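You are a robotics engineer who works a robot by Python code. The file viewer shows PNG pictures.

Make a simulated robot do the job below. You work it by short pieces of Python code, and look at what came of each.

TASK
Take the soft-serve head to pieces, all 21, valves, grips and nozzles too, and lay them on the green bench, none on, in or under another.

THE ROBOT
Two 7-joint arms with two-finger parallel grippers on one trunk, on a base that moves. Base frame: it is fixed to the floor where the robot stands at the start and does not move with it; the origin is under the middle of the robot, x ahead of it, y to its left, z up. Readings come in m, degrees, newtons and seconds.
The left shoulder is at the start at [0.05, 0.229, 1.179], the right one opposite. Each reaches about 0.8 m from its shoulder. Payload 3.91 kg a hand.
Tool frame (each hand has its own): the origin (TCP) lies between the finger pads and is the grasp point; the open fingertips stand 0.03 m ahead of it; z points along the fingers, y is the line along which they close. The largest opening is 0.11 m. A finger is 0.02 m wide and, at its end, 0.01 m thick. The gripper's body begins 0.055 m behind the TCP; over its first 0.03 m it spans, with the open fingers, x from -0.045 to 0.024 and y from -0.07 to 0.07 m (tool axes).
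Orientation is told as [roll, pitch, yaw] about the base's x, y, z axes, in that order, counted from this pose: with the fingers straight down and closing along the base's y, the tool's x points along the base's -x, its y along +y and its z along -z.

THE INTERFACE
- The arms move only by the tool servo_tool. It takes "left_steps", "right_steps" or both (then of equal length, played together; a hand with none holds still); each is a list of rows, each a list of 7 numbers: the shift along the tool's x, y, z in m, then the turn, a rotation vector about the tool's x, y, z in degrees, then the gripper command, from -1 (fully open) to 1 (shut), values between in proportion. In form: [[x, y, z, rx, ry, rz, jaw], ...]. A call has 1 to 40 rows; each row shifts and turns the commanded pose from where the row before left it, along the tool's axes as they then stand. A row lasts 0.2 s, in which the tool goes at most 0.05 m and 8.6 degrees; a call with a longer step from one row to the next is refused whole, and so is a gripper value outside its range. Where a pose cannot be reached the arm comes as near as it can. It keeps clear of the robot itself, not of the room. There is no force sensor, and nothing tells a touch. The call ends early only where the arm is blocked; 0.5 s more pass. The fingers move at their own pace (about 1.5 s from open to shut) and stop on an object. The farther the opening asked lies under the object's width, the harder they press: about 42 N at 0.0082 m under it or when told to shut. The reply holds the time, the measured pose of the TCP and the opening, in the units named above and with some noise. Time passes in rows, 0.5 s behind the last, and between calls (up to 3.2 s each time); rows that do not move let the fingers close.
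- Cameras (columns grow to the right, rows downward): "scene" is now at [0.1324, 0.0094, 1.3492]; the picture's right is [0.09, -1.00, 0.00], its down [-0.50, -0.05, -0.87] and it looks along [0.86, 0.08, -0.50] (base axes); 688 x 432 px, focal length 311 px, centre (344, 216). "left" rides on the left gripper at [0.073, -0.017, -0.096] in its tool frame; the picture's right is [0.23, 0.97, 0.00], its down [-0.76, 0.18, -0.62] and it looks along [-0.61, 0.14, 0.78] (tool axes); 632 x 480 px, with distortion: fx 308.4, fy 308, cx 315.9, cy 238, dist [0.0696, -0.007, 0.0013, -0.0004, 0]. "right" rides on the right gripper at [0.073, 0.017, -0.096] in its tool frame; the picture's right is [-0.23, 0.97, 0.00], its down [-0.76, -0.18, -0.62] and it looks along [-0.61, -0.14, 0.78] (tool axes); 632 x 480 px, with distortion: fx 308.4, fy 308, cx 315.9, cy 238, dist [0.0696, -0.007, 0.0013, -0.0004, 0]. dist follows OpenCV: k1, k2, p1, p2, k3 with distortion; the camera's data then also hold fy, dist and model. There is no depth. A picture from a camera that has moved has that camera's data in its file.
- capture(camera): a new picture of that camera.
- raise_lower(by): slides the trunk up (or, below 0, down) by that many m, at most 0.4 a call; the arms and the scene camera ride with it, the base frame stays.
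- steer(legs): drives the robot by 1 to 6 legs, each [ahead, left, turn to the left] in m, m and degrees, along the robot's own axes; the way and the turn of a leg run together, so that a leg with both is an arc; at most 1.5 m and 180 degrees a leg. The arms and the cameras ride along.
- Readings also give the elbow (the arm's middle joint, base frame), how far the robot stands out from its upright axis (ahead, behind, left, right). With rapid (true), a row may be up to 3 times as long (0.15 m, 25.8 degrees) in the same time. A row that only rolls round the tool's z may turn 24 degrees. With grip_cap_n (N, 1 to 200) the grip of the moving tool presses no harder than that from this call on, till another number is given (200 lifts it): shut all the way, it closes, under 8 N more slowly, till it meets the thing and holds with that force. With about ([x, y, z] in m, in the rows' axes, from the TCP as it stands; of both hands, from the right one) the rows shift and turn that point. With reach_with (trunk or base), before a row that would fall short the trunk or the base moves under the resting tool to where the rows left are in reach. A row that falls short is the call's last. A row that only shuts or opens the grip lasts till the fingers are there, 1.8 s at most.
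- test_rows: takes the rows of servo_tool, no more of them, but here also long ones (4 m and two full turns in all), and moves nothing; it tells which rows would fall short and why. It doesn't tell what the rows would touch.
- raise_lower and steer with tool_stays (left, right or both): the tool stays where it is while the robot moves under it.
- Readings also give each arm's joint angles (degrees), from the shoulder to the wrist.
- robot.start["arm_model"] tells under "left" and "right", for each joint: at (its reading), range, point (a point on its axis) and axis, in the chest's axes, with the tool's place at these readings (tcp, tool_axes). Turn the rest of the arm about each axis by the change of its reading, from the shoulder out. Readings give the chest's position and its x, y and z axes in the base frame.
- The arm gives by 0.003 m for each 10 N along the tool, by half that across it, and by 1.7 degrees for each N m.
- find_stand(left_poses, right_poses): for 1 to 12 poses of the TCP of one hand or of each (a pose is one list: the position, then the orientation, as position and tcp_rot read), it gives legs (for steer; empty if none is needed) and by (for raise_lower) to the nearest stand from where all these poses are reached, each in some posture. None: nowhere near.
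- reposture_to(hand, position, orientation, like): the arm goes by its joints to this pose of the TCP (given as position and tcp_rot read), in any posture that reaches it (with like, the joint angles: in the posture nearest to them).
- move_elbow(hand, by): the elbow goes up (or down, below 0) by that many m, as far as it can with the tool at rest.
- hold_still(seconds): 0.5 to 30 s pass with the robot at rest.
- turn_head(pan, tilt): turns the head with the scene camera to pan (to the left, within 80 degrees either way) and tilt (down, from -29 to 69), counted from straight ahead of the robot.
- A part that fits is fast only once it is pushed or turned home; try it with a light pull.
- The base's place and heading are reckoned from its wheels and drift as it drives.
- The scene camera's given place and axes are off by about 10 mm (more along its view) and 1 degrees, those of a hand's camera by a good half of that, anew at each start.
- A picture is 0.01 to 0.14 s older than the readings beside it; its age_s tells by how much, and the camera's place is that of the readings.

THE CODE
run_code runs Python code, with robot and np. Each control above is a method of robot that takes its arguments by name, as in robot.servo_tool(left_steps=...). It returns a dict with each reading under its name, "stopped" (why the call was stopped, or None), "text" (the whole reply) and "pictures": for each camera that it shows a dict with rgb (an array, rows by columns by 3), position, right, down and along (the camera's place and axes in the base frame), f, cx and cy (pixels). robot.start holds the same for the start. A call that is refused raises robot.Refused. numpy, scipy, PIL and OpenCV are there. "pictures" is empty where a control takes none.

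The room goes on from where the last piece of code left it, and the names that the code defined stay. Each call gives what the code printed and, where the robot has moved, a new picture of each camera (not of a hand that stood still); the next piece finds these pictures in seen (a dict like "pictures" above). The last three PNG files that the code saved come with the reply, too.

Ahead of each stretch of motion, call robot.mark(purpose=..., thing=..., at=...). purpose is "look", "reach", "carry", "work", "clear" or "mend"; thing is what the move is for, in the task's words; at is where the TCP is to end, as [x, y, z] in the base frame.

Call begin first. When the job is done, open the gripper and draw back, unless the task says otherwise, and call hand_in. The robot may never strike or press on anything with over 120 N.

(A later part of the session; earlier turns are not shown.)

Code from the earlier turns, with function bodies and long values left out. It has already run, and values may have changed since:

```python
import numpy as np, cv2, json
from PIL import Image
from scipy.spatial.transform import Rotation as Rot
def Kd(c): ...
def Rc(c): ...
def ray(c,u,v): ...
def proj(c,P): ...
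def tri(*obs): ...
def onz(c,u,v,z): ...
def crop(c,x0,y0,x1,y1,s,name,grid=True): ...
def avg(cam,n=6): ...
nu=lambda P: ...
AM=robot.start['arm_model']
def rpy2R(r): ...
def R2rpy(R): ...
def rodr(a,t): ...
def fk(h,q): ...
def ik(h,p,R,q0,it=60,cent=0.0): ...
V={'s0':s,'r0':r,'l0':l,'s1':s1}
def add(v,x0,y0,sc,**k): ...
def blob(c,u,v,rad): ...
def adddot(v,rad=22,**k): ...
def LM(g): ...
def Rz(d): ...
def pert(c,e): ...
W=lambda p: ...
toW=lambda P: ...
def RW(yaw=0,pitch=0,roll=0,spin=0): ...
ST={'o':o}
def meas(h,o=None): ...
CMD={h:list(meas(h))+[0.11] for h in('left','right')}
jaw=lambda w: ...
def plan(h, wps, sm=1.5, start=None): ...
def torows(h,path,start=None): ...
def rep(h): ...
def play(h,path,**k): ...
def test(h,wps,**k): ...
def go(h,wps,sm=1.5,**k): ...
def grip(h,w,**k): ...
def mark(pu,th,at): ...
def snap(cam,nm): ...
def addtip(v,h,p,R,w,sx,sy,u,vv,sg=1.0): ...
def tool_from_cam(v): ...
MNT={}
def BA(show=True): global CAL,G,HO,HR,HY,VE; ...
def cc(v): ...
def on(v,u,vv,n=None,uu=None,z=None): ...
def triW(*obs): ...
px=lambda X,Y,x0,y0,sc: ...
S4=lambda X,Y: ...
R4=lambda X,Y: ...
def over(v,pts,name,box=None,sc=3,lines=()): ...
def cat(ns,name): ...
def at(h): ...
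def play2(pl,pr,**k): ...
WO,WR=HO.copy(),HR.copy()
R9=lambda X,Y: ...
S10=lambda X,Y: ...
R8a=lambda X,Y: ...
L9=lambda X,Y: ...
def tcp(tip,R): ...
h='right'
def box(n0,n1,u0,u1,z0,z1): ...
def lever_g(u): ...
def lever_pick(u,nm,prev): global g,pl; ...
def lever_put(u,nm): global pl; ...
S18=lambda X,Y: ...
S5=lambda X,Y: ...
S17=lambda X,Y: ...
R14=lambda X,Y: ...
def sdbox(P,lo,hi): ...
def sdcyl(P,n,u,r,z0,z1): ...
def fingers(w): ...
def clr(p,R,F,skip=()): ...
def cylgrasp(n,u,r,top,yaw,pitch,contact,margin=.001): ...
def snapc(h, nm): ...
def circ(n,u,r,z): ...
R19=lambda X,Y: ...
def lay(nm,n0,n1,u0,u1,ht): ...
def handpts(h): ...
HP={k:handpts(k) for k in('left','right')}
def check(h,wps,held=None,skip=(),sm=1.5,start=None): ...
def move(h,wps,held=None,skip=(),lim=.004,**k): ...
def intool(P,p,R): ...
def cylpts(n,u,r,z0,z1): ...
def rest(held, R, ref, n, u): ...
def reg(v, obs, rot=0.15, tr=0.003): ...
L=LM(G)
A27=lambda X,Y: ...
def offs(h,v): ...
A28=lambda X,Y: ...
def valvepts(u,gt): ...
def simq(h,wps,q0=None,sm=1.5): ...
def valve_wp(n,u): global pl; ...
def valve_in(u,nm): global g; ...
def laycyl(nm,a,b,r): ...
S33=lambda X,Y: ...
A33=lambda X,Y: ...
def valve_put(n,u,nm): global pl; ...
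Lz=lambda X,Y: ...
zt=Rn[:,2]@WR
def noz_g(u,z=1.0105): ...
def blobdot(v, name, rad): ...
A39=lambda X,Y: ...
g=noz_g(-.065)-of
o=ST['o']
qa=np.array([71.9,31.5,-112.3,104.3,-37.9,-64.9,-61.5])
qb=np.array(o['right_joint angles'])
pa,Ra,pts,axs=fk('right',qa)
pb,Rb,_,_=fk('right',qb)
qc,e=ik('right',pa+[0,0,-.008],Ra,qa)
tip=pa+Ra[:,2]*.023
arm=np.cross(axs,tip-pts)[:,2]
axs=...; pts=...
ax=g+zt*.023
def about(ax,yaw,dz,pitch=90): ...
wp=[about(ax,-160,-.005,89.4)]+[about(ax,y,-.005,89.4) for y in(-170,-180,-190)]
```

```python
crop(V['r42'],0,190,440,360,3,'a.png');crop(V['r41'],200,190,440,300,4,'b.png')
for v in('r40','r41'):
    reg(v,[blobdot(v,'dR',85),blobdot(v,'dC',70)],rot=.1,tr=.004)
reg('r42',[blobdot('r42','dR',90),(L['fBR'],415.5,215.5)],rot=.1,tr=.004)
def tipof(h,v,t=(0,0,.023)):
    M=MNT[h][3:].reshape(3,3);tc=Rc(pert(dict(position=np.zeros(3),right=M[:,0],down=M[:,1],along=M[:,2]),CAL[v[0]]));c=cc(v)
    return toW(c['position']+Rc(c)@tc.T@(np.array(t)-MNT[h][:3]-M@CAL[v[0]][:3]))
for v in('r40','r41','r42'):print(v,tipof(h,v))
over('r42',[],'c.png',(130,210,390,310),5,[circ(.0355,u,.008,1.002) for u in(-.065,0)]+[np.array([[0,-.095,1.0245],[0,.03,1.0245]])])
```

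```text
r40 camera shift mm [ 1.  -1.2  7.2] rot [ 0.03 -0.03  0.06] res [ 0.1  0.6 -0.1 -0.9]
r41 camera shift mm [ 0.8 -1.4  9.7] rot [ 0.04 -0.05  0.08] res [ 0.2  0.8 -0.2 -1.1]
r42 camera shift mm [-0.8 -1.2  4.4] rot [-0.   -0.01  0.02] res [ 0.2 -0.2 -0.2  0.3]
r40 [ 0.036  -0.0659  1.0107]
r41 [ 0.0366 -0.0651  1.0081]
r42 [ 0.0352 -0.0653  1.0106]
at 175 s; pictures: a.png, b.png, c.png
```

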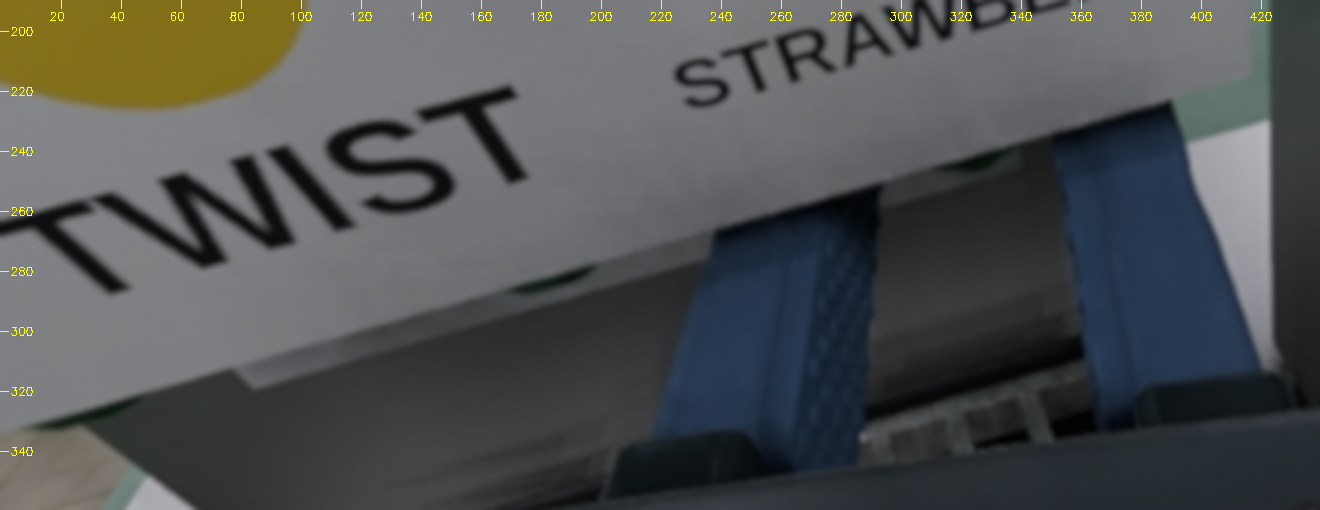

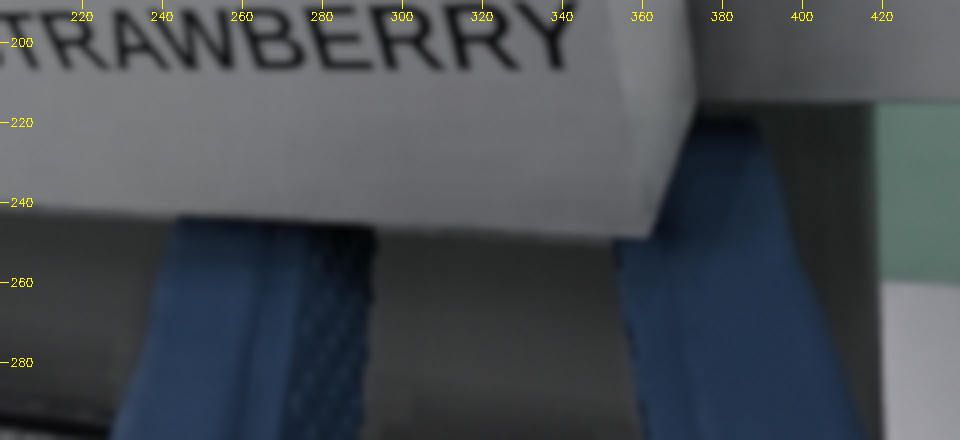

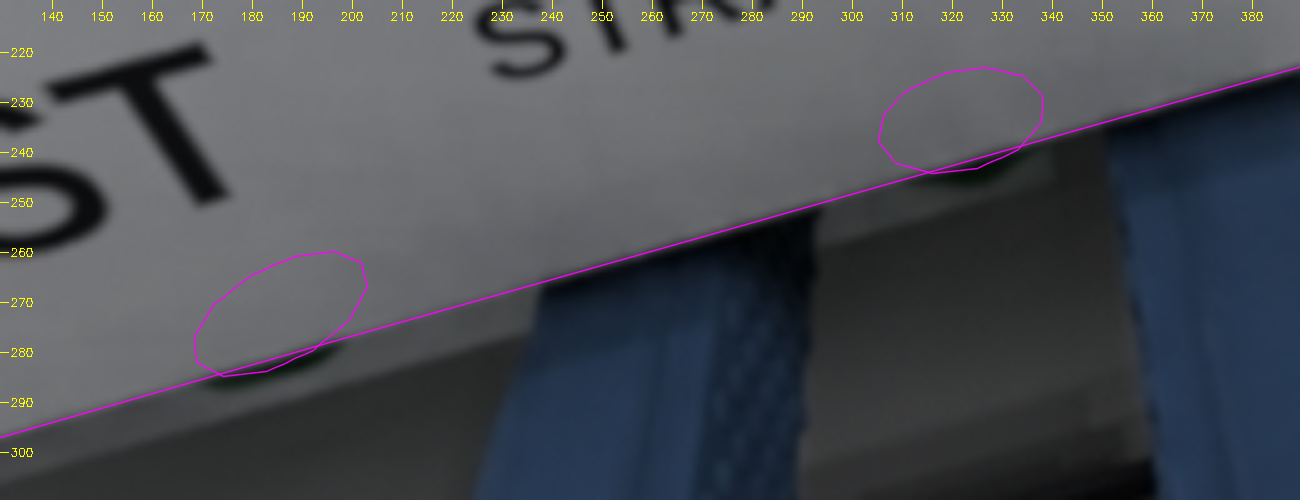

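```python
wp=[about(ax,y,-.005,89.4) for y in(-197,-204)]
print(clr(wp[-1][0]+[0,0,.005],wp[-1][1],HP[h],['tray']));print(simq(h,wp,sm=1)[::2]);t=test(h,wp,sm=1);assert 'every' in t['text']
mark('work','right nozzle',wp[-1][0])
go(h,wp,sm=1)
snapc('right','r43');snap('left','l43');crop(V['l43'],140,200,300,290,7,'a.png')
```

```text
(np.float64(0.00716205328536609), 'body')
[[  64.       13.     -103.       93.      -25.      -98.      -74.        0.1878]
 [  63.        9.     -101.       88.      -23.     -104.      -75.        0.0022]
 [  62.        6.      -99.       84.      -22.     -107.      -75.        0.1728]]
5 rows: every row is in reach
right t 176.2 at [ 0.0162 -0.055   1.0095] err mm [ 1.8 -1.9  4.1] rot [-0.2 -0.7 -0.3] w 0.0267 q [61.8, 5.9, -99.0, 83.9, -23.2, -107.4, -75.7] chest z 1.2373
at 176 s; pictures: scene, right, a.png
```

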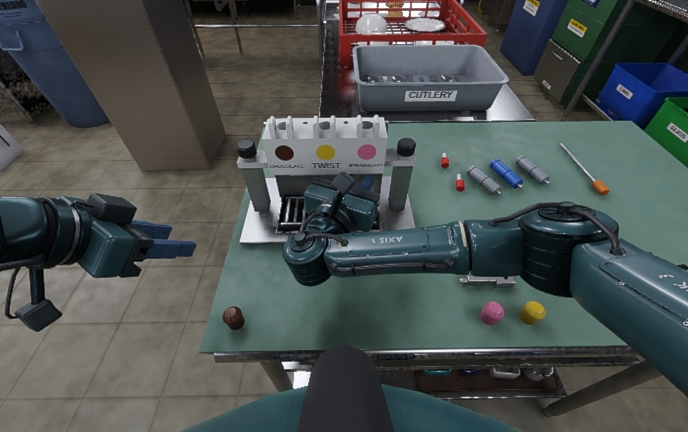

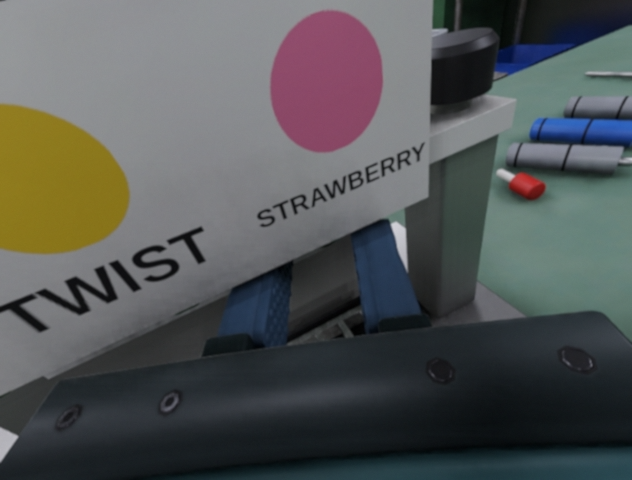

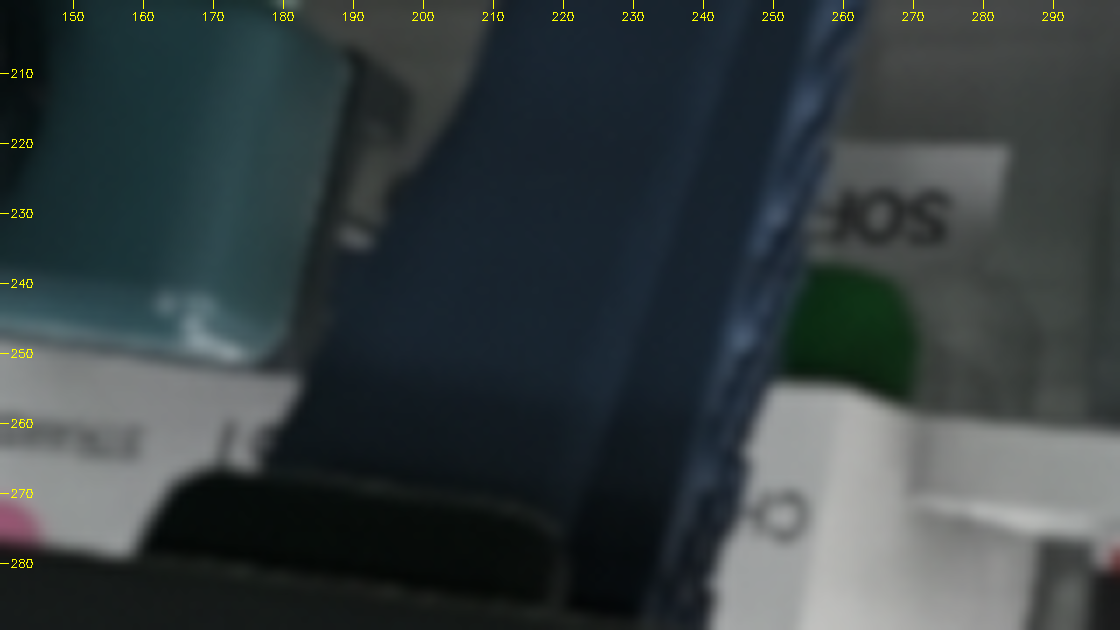

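```python
def sil(v,u,vv,n0,u0):
    o,r=ray(cc(v),u,vv);o=toW(o);r=r@WR;t=((np.array([n0,u0])-o[:2])@r[:2])/(r[:2]@r[:2]);p=o+t*r
    return round(float(np.cross(r[:2]/np.linalg.norm(r[:2]),p[:2]-[n0,u0])),4),round(float(p[2]),4)
print('R',[sil('l11',*Lz(*p),.0355,-.065) for p in [(100,250),(288,255),(105,225),(286,225),(125,185),(272,190)]])
print('L',[sil('l11',*Lz(*p),.0355,.065) for p in [(965,320),(966,280),(960,240),(935,200)]])
l=avg('left',16);im=l['rgb'].astype(float);im=np.clip((im/255)**.6*330,0,255).astype(np.uint8)
crop(im,235,225,295,275,14,'a.png');im=V['l11']['rgb'].astype(float);im=np.clip((im/255)**.6*330,0,255).astype(np.uint8);crop(im,150,222,200,262,14,'b.png');cat(['a.png','b.png'],'c.png')
```

```text
R [(-0.0141, 1.0185), (0.0121, 1.0139), (-0.0143, 1.0145), (0.0108, 1.0092), (-0.013, 1.0077), (0.0076, 1.004)]
L [(0.0132, 1.0162), (0.0123, 1.0106), (0.0105, 1.0051), (0.0061, 1.0001)]
at 176 s; pictures: c.png
```

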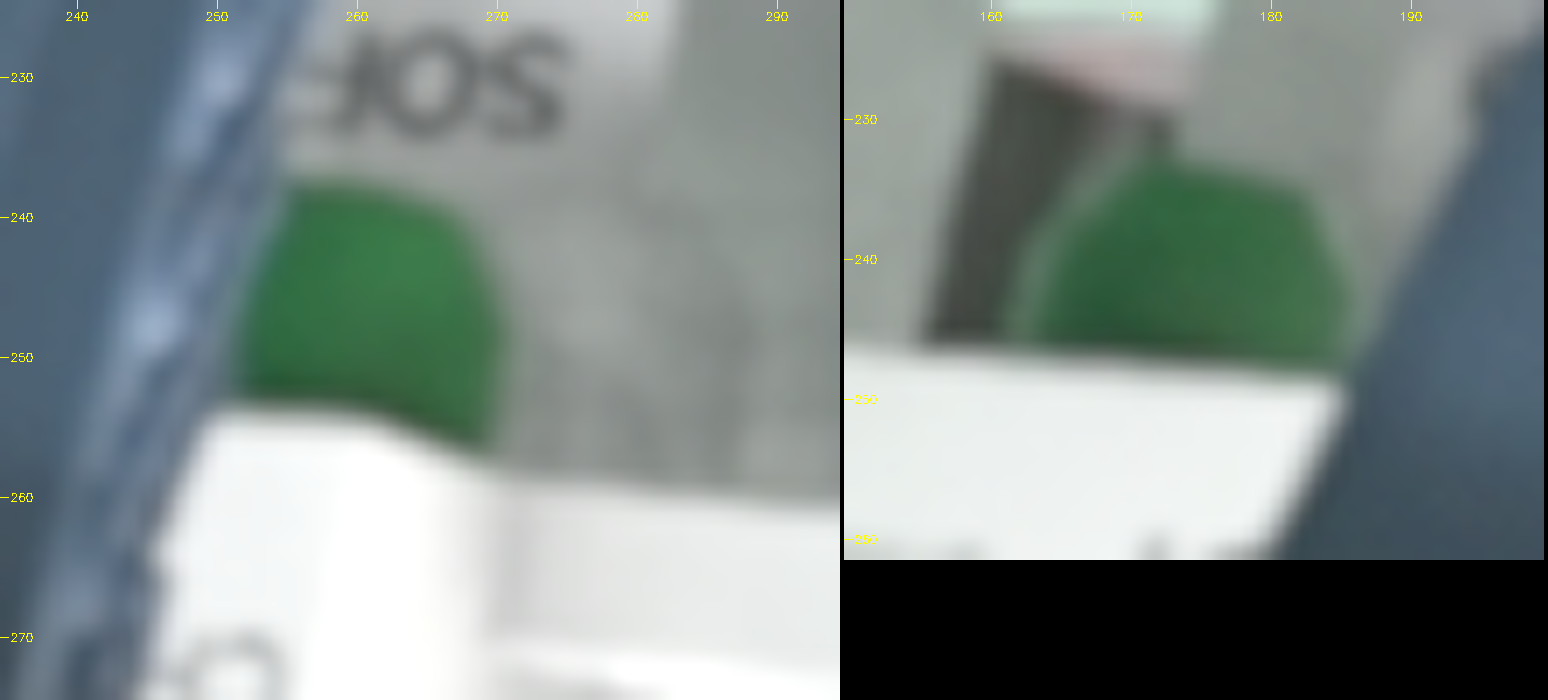

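```python
def lookpose(h,cam,yaw,pitch):
    R=RW(yaw,pitch);return np.array(cam)-(R@MNT[h][:3])@WR,R
for cam,yaw,pitch in[((-.135,.28,.955),-59,-68),((-.17,.24,.96),-48,-66),((-.19,.22,.965),-42,-64)]:
    p,R=lookpose('left',cam,yaw,pitch);wl=[(p,R,None,.03,6)];print(p)
    check('left',wl);test('left',wl);print(simq('left',wl)[-1])
    c=dict(V['l43']);c['position']=W(cam);c['right'],c['down'],c['along']=(R@MNT['left'][3:].reshape(3,3)).T
    print(proj(c,[W([.0355,u,1.012]) for u in(.065,0,-.065)]))
```

```text
[-0.0621  0.1888  0.9865]
clearance {'hand': (0.078, '_gb', 7), 'fing': (0.0485, 'postL', 7), 'held': (9,)} of 8
8 rows: left hand would fall short: row 5, 6, 7 (row 5: joint 3, 7 at its end (1 is at the shoulder); short by 0.013 m and 5.0 degrees; another posture of the arm reaches the last pose; with reach_with the robot looks for a place from which the rows are in reach)
[  89.       69.     -124.      107.     -161.      -19.     -129.        0.0052]
[[314.8794 216.8867]
 [279.7763 199.2067]
 [253.5262 185.9658]]
[-0.0804  0.1636  0.9874]
clearance {'hand': (0.0551, '_gb', 6), 'fing': (0.0574, 'postL', 6), 'held': (9,)} of 7
7 rows: every row is in reach
[  61.      73.     -92.     119.    -164.       4.    -128.       0.007]
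[[314.7061 223.21  ]
 [268.8297 205.3832]
 [233.0242 191.4515]]
[-0.0922  0.1528  0.9883]
clearance {'hand': (0.0495, '_gb', 5), 'fing': (0.0588, 'plate', 5), 'held': (9,)} of 6
6 rows: every row is in reach
[  43.       71.      -74.      125.     -164.       17.     -130.        0.0171]
[[313.5912 227.5111]
 [263.0102 210.6629]
 [222.2357 197.0719]]
at 176 s; pictures: scene
```

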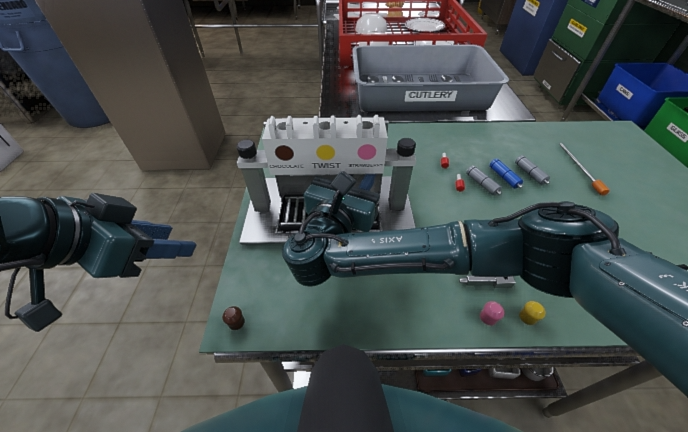

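```python
p,R=lookpose('left',(-.145,.235,.975),-47,-57);wl=[(p,R,0.06,.03,6)];print(p)
r_=check('left',wl);t=test('left',wl);print(simq('left',wl)[-1]);assert 'every' in t['text'] and r_['hand'][0]>.02
mark('look','nozzles',p)
play2(plan('left',wl),plan('right',[about(ax,-204,0,90)],1))
l=V['l44']=avg('left',12);im=l['rgb'].astype(float);im=np.clip((im/255)**.7*300,0,255).astype(np.uint8)[::-1,::-1]
Image.fromarray(cv2.resize(np.ascontiguousarray(im[170:290,250:420]),None,fx=7,fy=7,interpolation=cv2.INTER_CUBIC)).save('a.png')
```

```text
[-0.0521  0.1581  0.9838]
clearance {'hand': (0.0677, 'bench', 5), 'fing': (0.0265, 'postL', 5), 'held': (9,)} of 6
6 rows: every row is in reach
[  87.       65.     -117.      116.     -143.       10.     -138.        0.0042]
left t 177.7 at [-0.0525  0.16    0.9842] err mm [-0.4  1.9  0.4] rot [-0.   0.1  0.2] w 0.0597 q [86.7, 65.4, -116.4, 115.6, -142.3, 9.8, -139.1] chest z 1.2412 
right t 177.7 at [ 0.0163 -0.0549  1.0096] err mm [ 1.9 -1.8 -0.5] rot [-0.  -0.2 -0.5] w 0.0267 q [61.6, 5.6, -99.1, 83.4, -23.2, -107.6, -75.5] chest z 1.2412
at 178 s; pictures: scene, right, left, a.png
```

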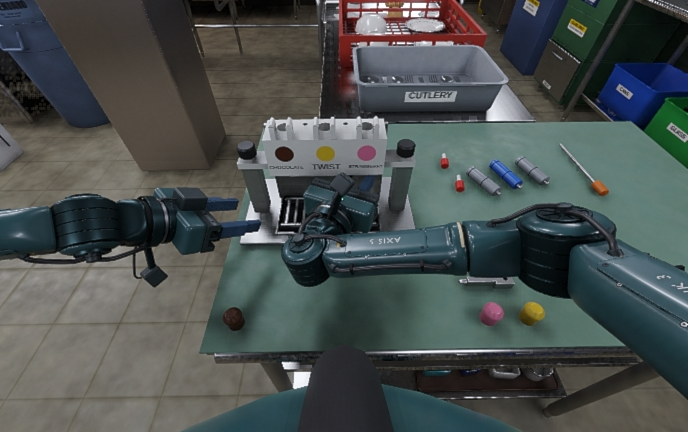

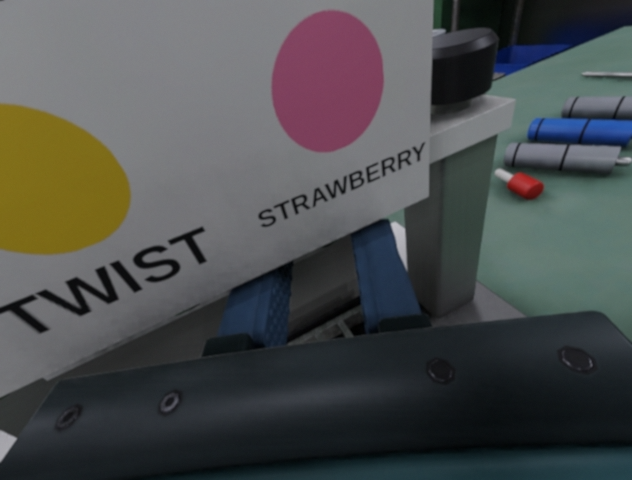

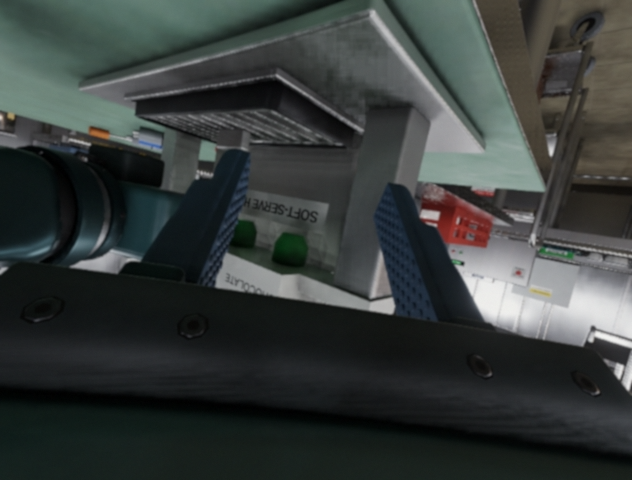

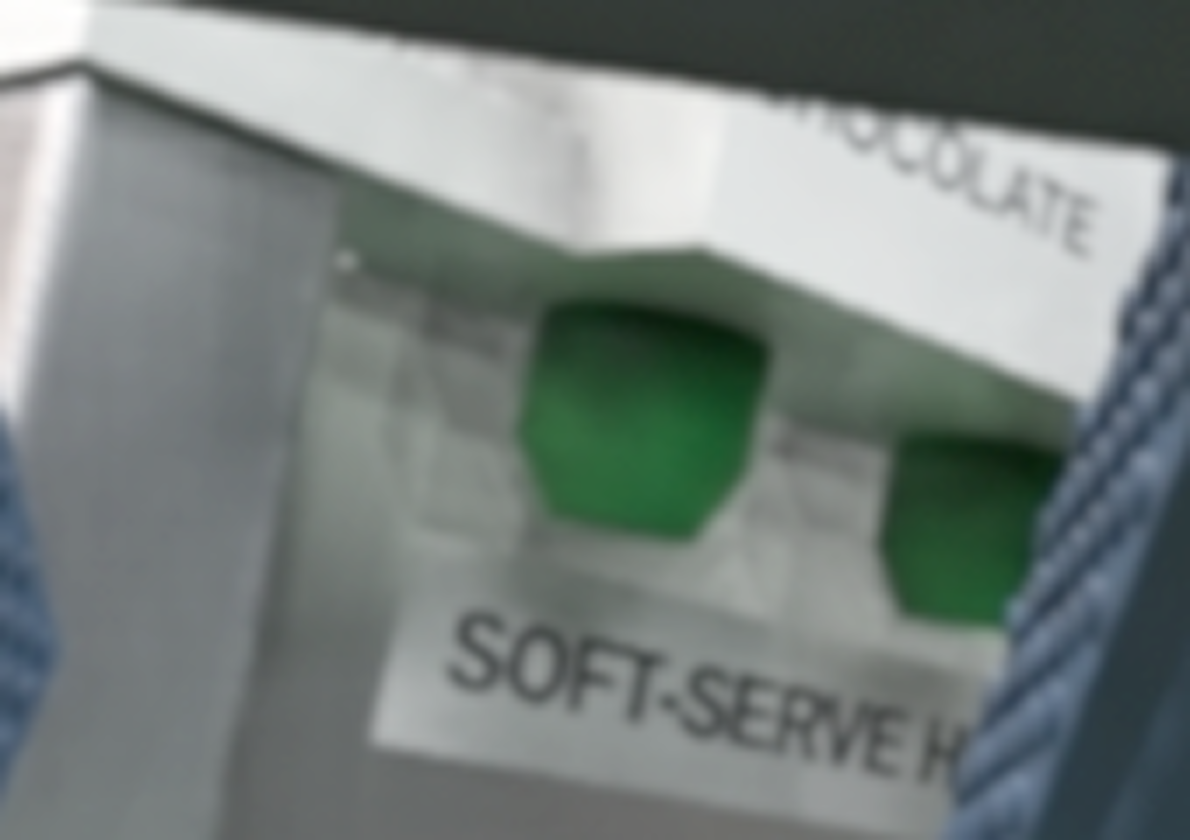

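```python
snapc('right','r44');reg('r44',[blobdot('r44','dR',90),(L['fBR'],428.5,196.5)],rot=.1,tr=.004);print(tipof(h,'r44'))
wp=[about(ax,-204,-.015,88)]
mark('work','right nozzle',wp[-1][0])
go(h,wp,sm=1)
snapc('right','r45')
```

```text
r44 camera shift mm [ 1.1 -1.3  1.8] rot [-0.01 -0.03  0.03] res [ 0.4 -0.3 -0.6  0.5]
[ 0.0358 -0.065   1.0102]
right t 179.2 at [ 0.0164 -0.0549  1.0093] err mm [ 2.  -1.8 13.4] rot [-0.5 -2.5 -0.6] w 0.0267 q [61.2, 5.5, -98.9, 82.7, -23.8, -107.0, -75.1] chest z 1.2402
at 179 s; pictures: scene, right
```

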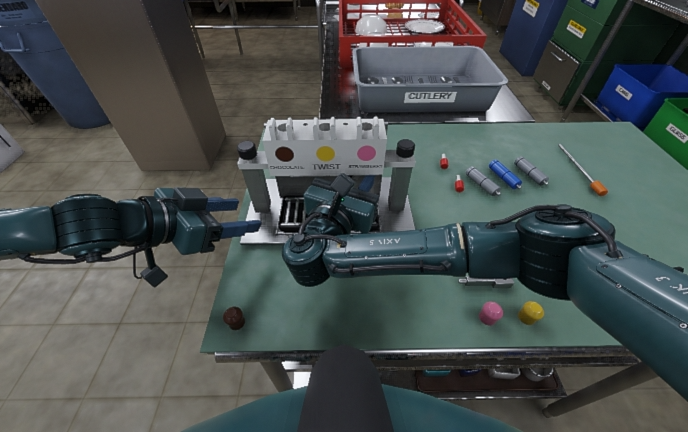

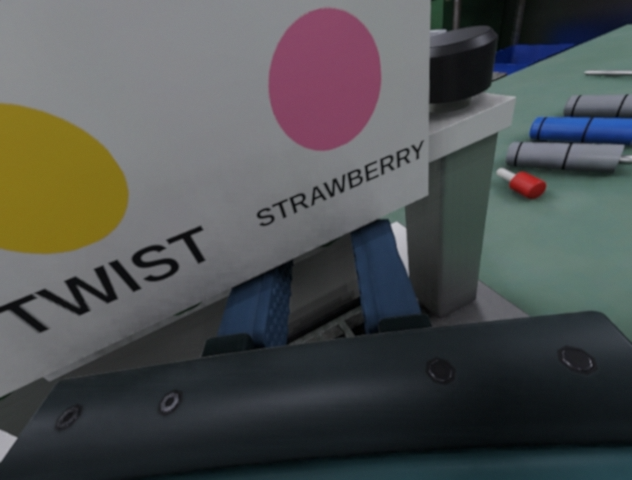

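```python
z0=toW(meas(h)[0])[2]
for cap in(22,14,9,6):
    p,R,w=CMD[h];play(h,[(p,R,0.),(p,R,0.)],grip_cap_n=cap)
    z=toW(meas(h)[0])[2];print('cap',cap,'slip mm',round((z0-z)*1e3,1))
    if z0-z>.0025:break
snapc('right','r46');reg('r46',[blobdot('r46','dR',90)],rot=.1,tr=.006);print(tipof(h,'r46'))
```

```text
right t 179.9 at [ 0.015  -0.0556  1.0053] err mm [ 0.6 -2.5  9.4] rot [-0.1 -1.6 -0.4] w 0.0266 q [60.9, 5.5, -98.6, 82.7, -23.2, -106.8, -74.9] chest z 1.24 
cap 22 slip mm 4.0
r46 camera shift mm [ 0.6 -1.8  7.4] rot [ 0. -0. -0.] res [-0. -0.]
[ 0.0358 -0.0648  1.0043]
at 180 s; pictures: scene, right
```

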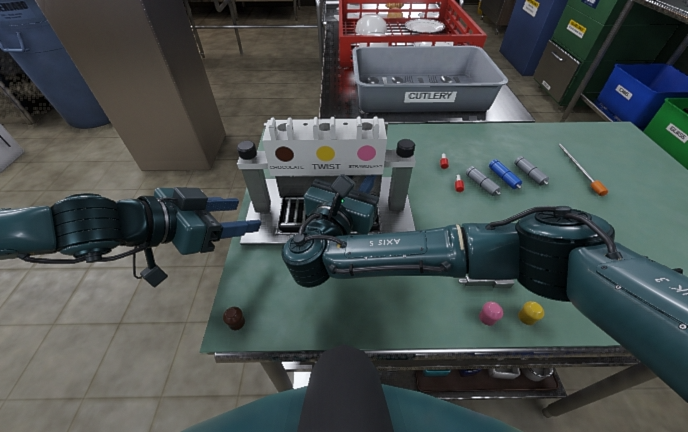

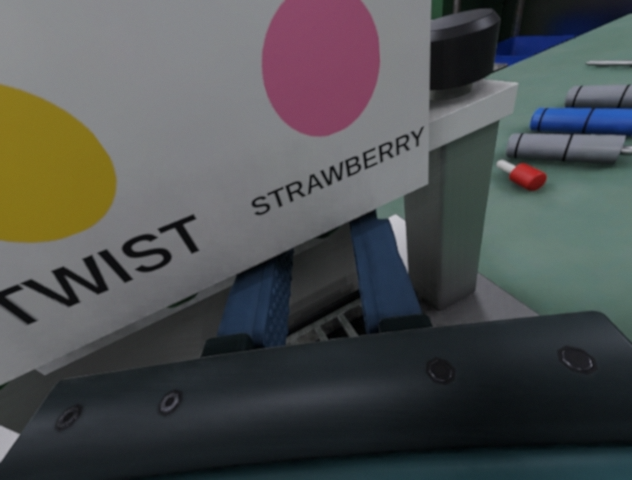

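```python
def ab(ax,yaw,dz=0,w=None,pitch=90,om=7.5):
    R=RW(yaw,pitch);return (ax+[0,0,dz]-.023*(R[:,2]@WR),R,w,.006,om)
mark('reach','right nozzle',ab(ax,-151)[0])
go(h,[ab(ax,-204,-.0055)],sm=1)
grip(h,0.035,grip_cap_n=200)
wp=[ab(ax,y,dz) for y,dz in((-191,-.003),(-178,0),(-165,0),(-151,0))]
r_=check(h,wp,skip=['nozR','tray']);assert r_['fing'][0]>.001
go(h,wp,sm=1)
grip(h,0)
wp=[ab(ax,y,-.002,om=5.5) for y in(-164,-177,-190)]
mark('work','right nozzle',ab(ax,-204)[0])
go(h,wp,sm=1)
snapc('right','r47');crop(V['r47'],0,190,440,360,3,'a.png')
```

```text
right t 180.7 at [ 0.015  -0.0558  1.0049] err mm [ 0.6 -2.7  0.3] rot [ 0.1 -0.2 -0.4] w 0.0266 q [61.0, 5.4, -99.1, 82.8, -23.6, -107.2, -75.1] chest z 1.2404 
right t 181.3 at [ 0.015  -0.0539  1.0055] err mm [ 0.7 -0.8  0.9] rot [ 0.2 -0.2 -0.6] w 0.0343 q [61.0, 5.3, -99.1, 82.7, -23.6, -107.2, -75.1] chest z 1.2406 
clearance {'hand': (0.0114, 'body', 0), 'fing': (0.0039, 'earR', 8), 'held': (9,)} of 9
right t 183.6 at [ 0.0165 -0.0748  1.0097] err mm [ 1.2 -1.2 -0.4] rot [ 0.2  0.  -0.1] w 0.0343 q [74.5, 35.3, -114.6, 103.5, -45.9, -54.0, -53.7] chest z 1.2362 
right t 184.1 at [ 0.0161 -0.0748  1.0098] err mm [ 0.9 -1.2 -0.3] rot [ 0.1  0.  -0.2] w 0.0264 q [74.5, 35.4, -114.6, 103.5, -45.8, -54.0, -53.8] chest z 1.2362 
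right t 186.2 at [ 0.0138 -0.0602  1.0086] err mm [ 1.1 -1.7  0.5] rot [ 0.2 -0.3 -0.4] w 0.0264 q [64.2, 14.5, -103.3, 94.3, -25.7, -97.0, -73.4] chest z 1.2381
at 186 s; pictures: scene, right, a.png
```

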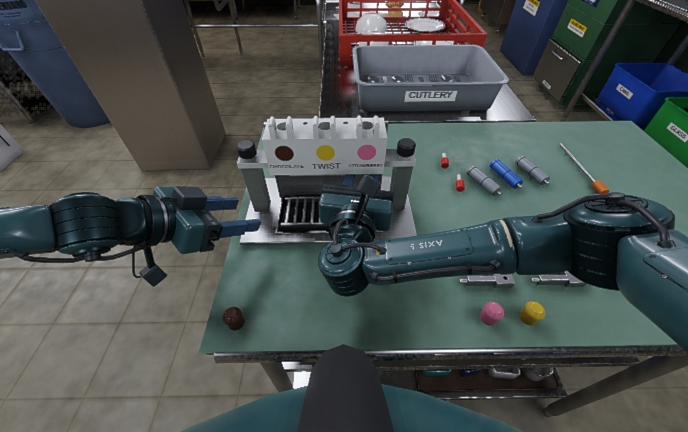

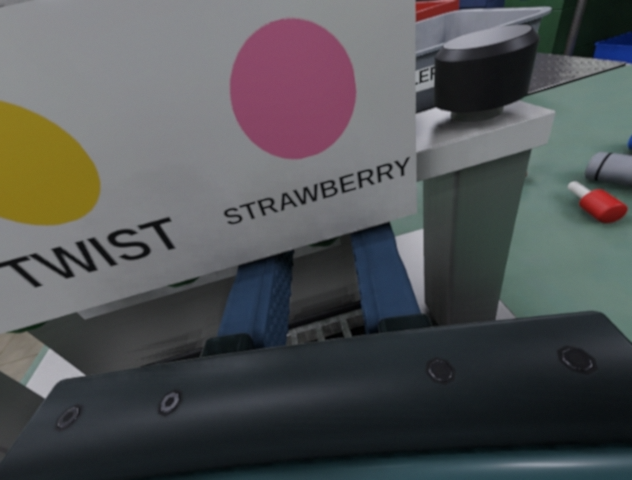

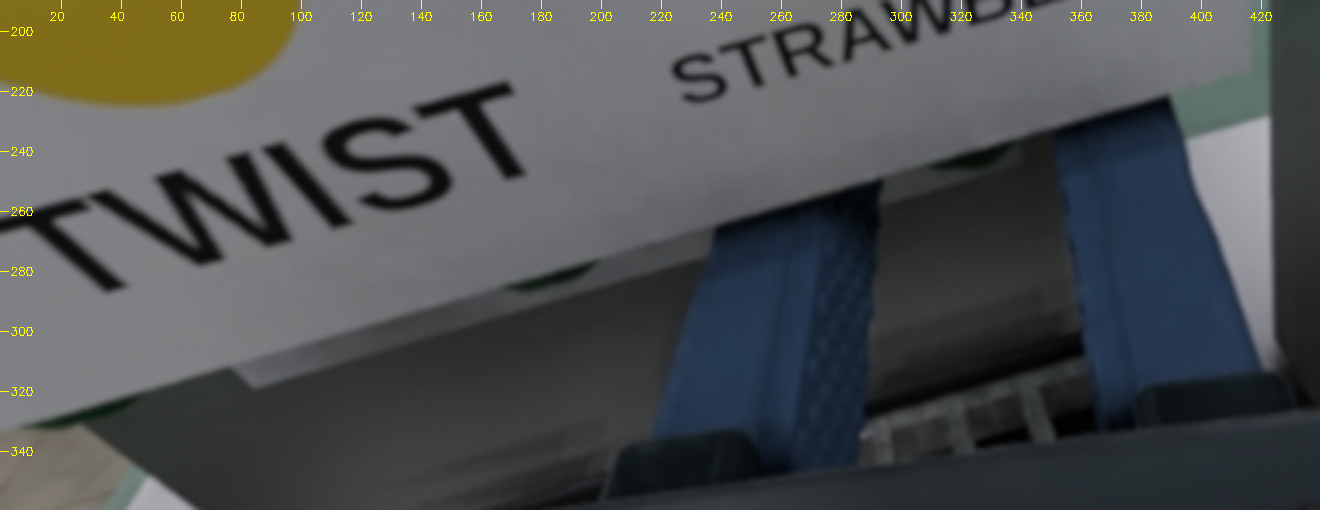

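```python
go(h,[ab(ax,-197,-.003,om=5),ab(ax,-204,-.004,om=5),(ab(ax,-204,-.009,pitch=89)[0],RW(-204,89),None,.003)],sm=1)
snapc('right','r48');crop(V['r48'],0,170,440,400,3,'a.png')
```

```text
right t 187.5 at [ 0.0158 -0.0549  1.0085] err mm [ 1.5 -1.8  7. ] rot [-0.3 -1.3 -0.3] w 0.0264 q [61.4, 5.5, -98.8, 83.1, -23.7, -107.3, -75.5] chest z 1.2379
at 188 s; pictures: scene, right, a.png
```

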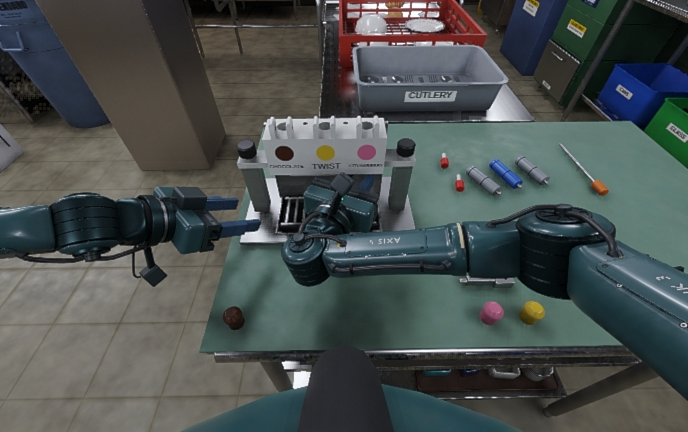

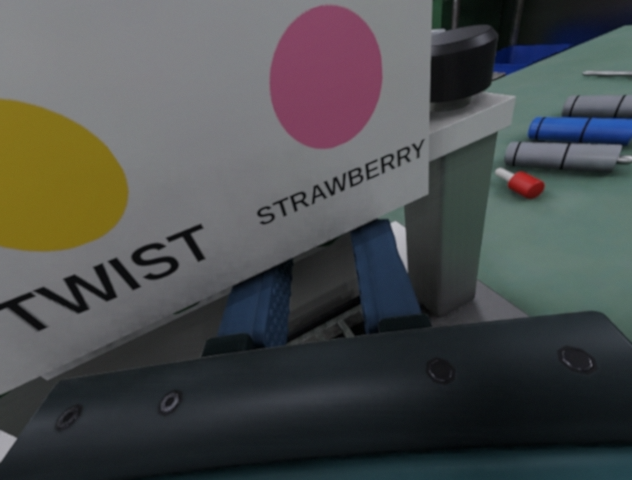

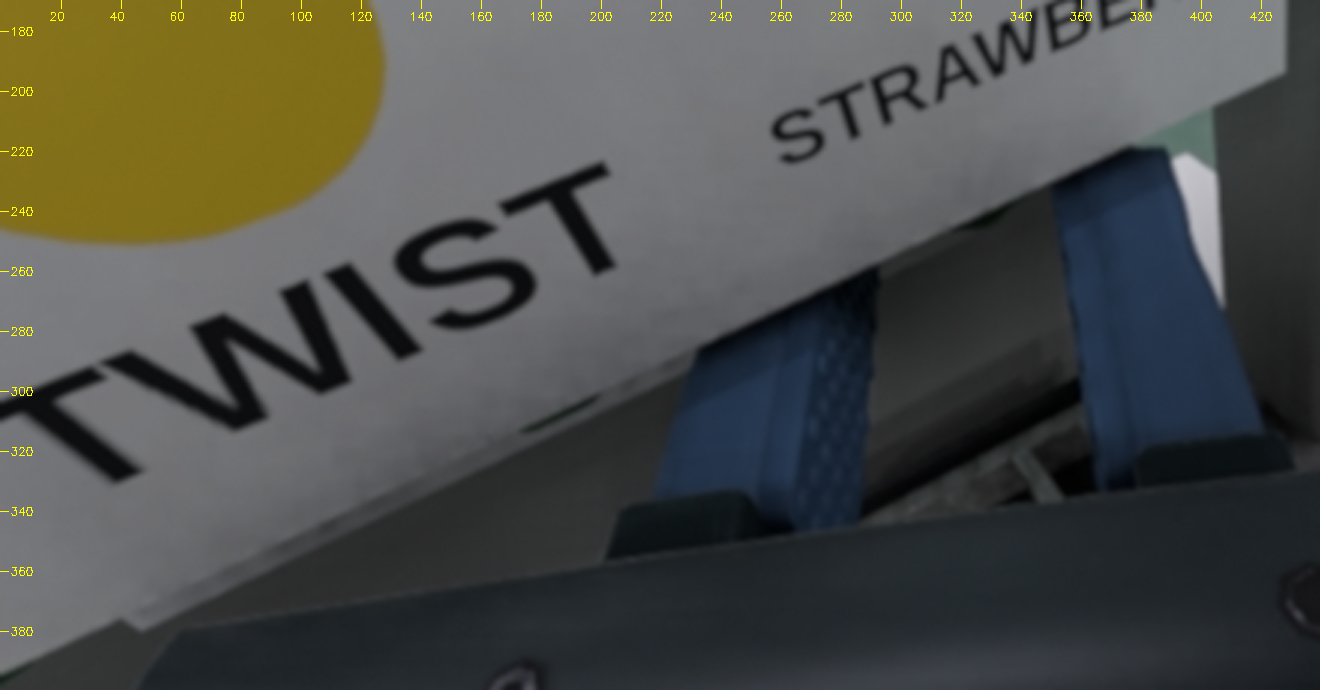

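```python
mark('work','right nozzle',ab(ax,-151,-.009)[0])
go(h,[ab(ax,y,-.009,pitch=89,om=5) for y in(-191,-178,-165,-152)],sm=1)
snapc('right','r49');snap('left','l49');im=V['l49']['rgb'].astype(float);im=np.clip((im/255)**.7*300,0,255).astype(np.uint8)[::-1,::-1]
Image.fromarray(cv2.resize(np.ascontiguousarray(im[170:330,300:520]),None,fx=5,fy=5,interpolation=cv2.INTER_CUBIC)).save('a.png')
```

```text
right t 190.2 at [ 0.0153 -0.0743  1.0097] err mm [ 0.3 -1.1  8.2] rot [ 0.6 -1.1 -0.5] w 0.0264 q [73.1, 34.8, -113.5, 103.1, -45.3, -55.2, -55.2] chest z 1.2405
at 190 s; pictures: scene, right, a.png
```

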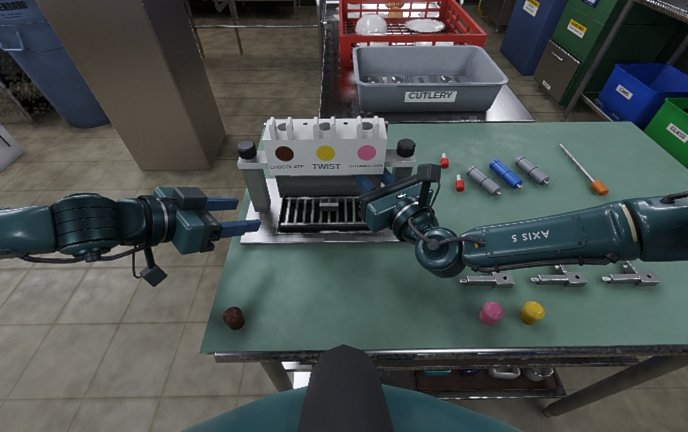

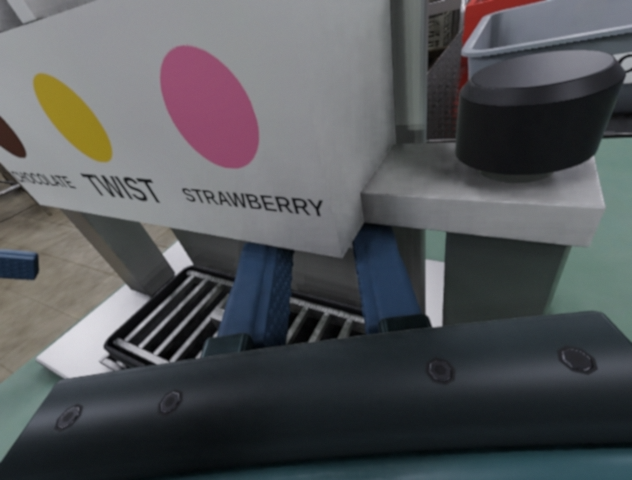

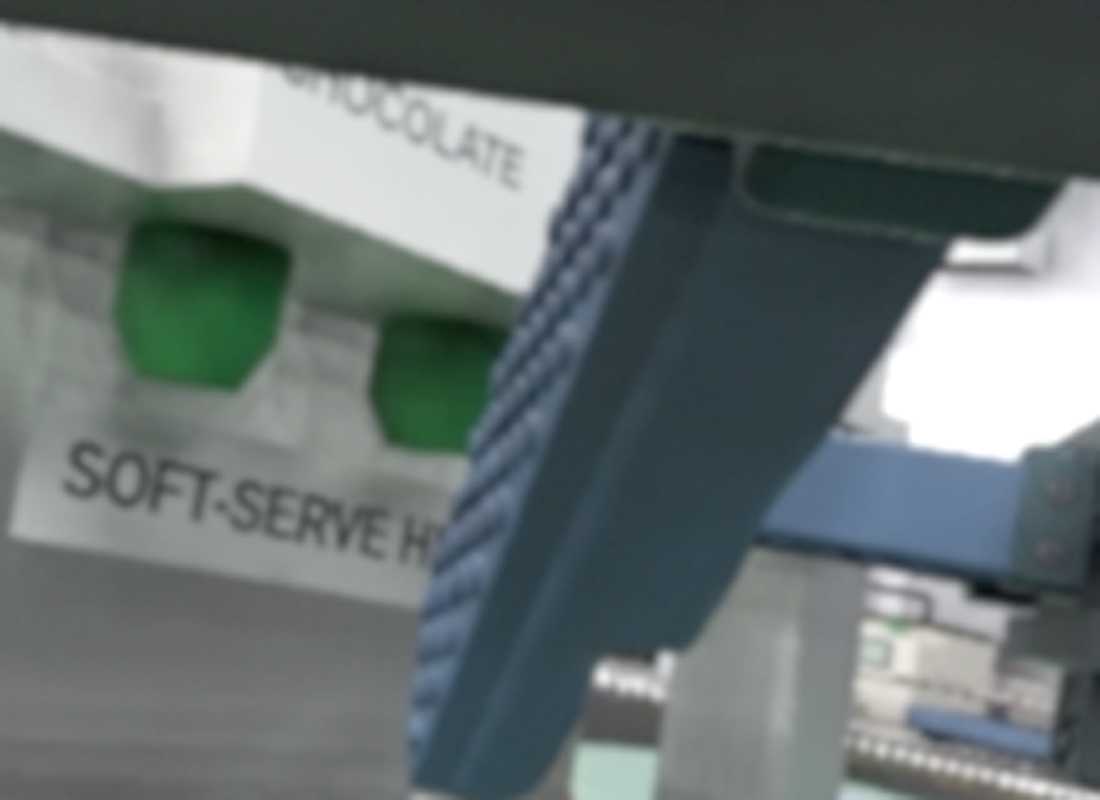

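```python
gn=np.array([.0356,.135,1.0745]);Rn0=RW(-25,0)
wl=[([-0.06,0.19,1.07],RW(-40,-40),0.045),(gn+[-0.01,0.01,.06],Rn0,0.04),(gn+[0,0,.03],None,None,.02)]
r_=check('left',wl);t=test('left',wl);print(simq('left',wl)[-1]);assert 'every' in t['text'] and r_['hand'][0]>.01 and r_['fing'][0]>.005
mark('reach','left hand nut',gn)
play2(plan('left',wl),plan('right',[ab(ax,-152,0)],1))
snapc('left','l50');over('l50',[],'a.png',(160,40,460,280),4,[circ(.0356,.135,.0135,1.0604),circ(.0356,.135,.0155,1.042)]+box(0,.057,.06,.095,1.0245,1.0947))
```

```text
clearance {'hand': (0.039, 'lugL', 10), 'fing': (0.0079, 'body', 10), 'held': (9,)} of 11
11 rows: every row is in reach
[ 118.       18.     -132.       69.      -52.       73.     -170.        0.0644]
left t 192.8 at [0.0343 0.1359 1.1056] err mm [-1.3  0.9  1.1] rot [-0.   0.2  0.1] w 0.0403 q [111.6, 22.9, -117.5, 69.5, -64.5, 80.7, -165.4] chest z 1.2379 
right t 192.8 at [ 0.0155 -0.0745  1.0098] err mm [ 0.4 -1.3 -0.3] rot [ 0.1 -0.1 -0. ] w 0.0264 q [73.9, 35.2, -114.0, 103.7, -45.1, -54.9, -55.0] chest z 1.2379
at 193 s; pictures: scene, right, left, a.png
```

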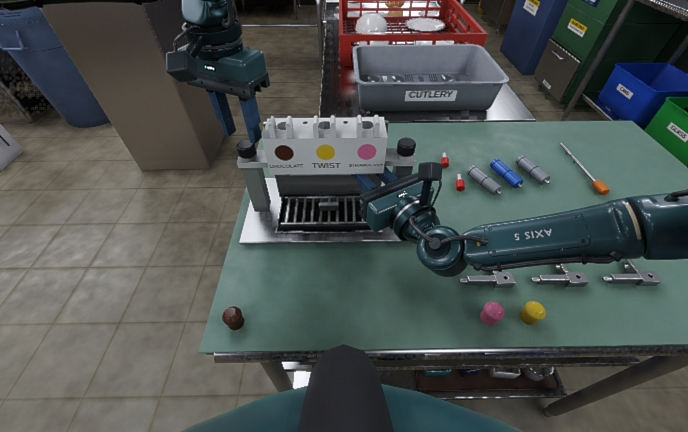

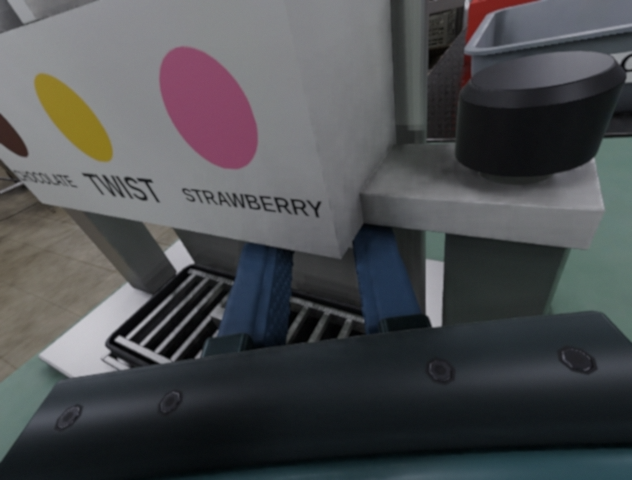

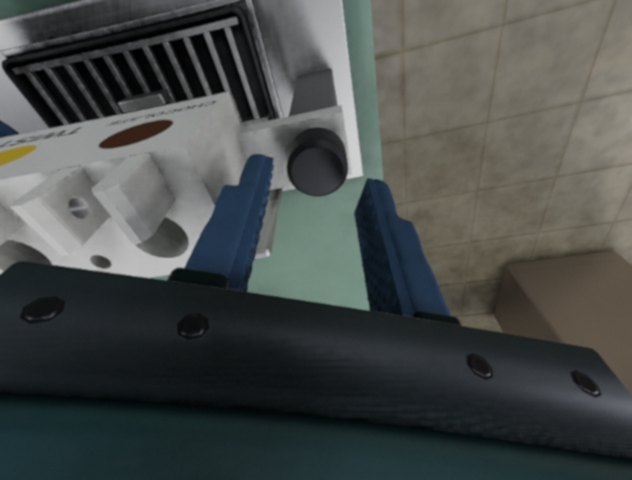

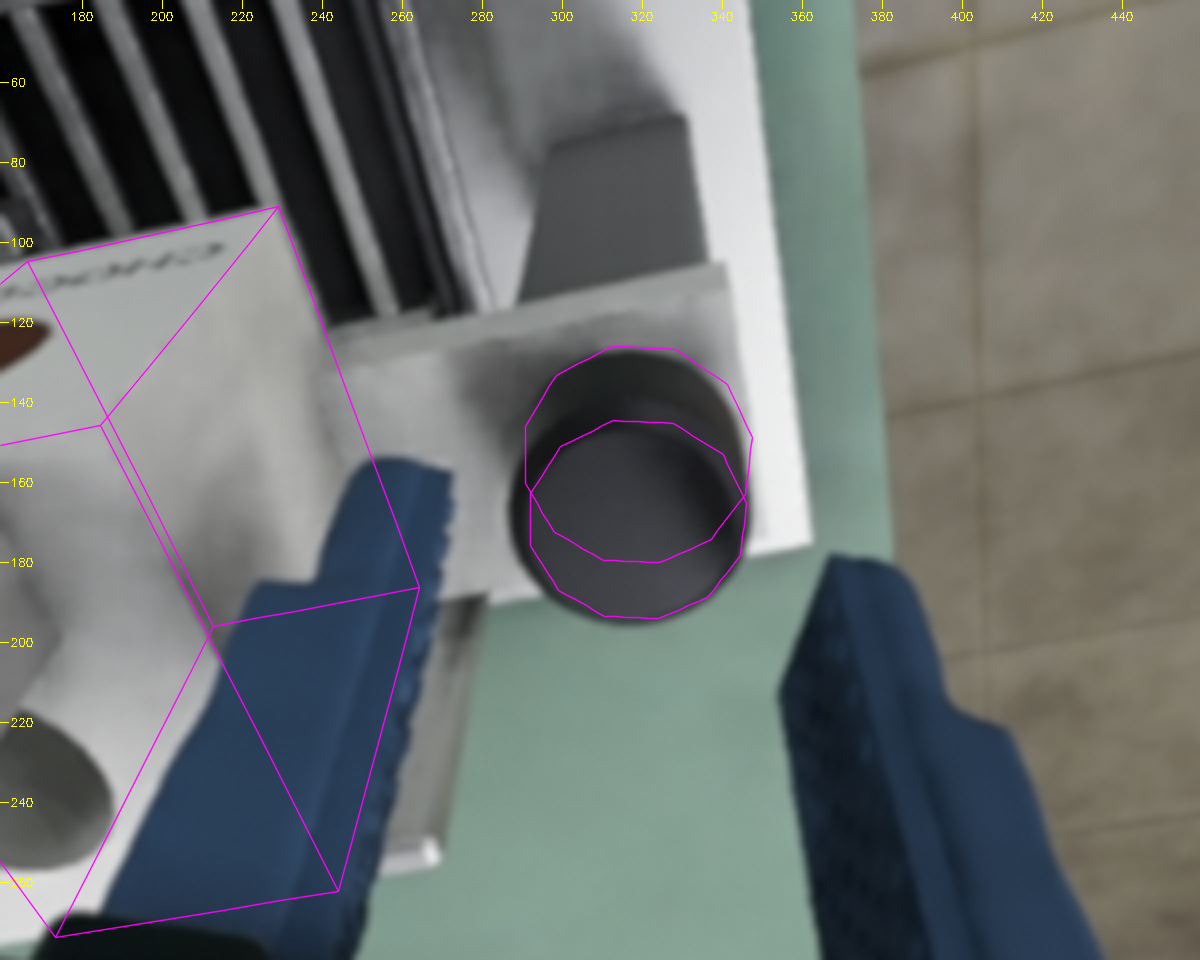

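```python
c_=on('l50',*px(632,523,160,40,4),z=1.0604);print(c_)
gn=np.array([c_[0],c_[1],1.0745])
go('left',[(gn,None,None,.012)],sm=1)
grip('left',0);snapc('left','l51')
def roll(h,yaws,p0,dzs):
    w=CMD[h][2];return [(W(p0+[0,0,dz]),RW(y),w) for y,dz in zip(yaws,dzs)]
mark('work','left hand nut',gn+[0,0,.003])
ys=-25+np.cumsum([8,16,20,20,20,20,12,4])
play('left',roll('left',ys,gn,np.linspace(.0005,.003,len(ys))))
snapc('left','l52');snap('scene','s52');snapc('right','r52');crop(V['s52'],215,110,295,190,8,'a.png');crop(V['l52'],200,100,440,280,4,'b.png');cat(['a.png','b.png'],'c.png')
```

```text
[0.0352 0.1345 1.0604]
left t 194.0 at [0.0348 0.1373 1.0758] err mm [-0.4  2.8  1.3] rot [-0.   0.1  0.1] w 0.0403 q [108.9, 23.3, -118.2, 70.5, -66.3, 77.6, -164.8] chest z 1.2379 
left t 194.5 at [0.036  0.1362 1.0749] err mm [0.8 1.7 0.4] rot [-0.1  0.2  0.1] w 0.0298 q [108.8, 23.3, -118.1, 70.6, -66.2, 77.6, -164.8] chest z 1.2379 
left t 196.4 at [0.0357 0.135  1.0753] err mm [ 0.4  0.5 -2.2] rot [-0.   0.1 -0. ] w 0.0298 q [112.0, 21.3, -124.7, 70.7, -60.9, 73.9, -46.2] chest z 1.2398
at 196 s; pictures: scene, right, left, c.png
```

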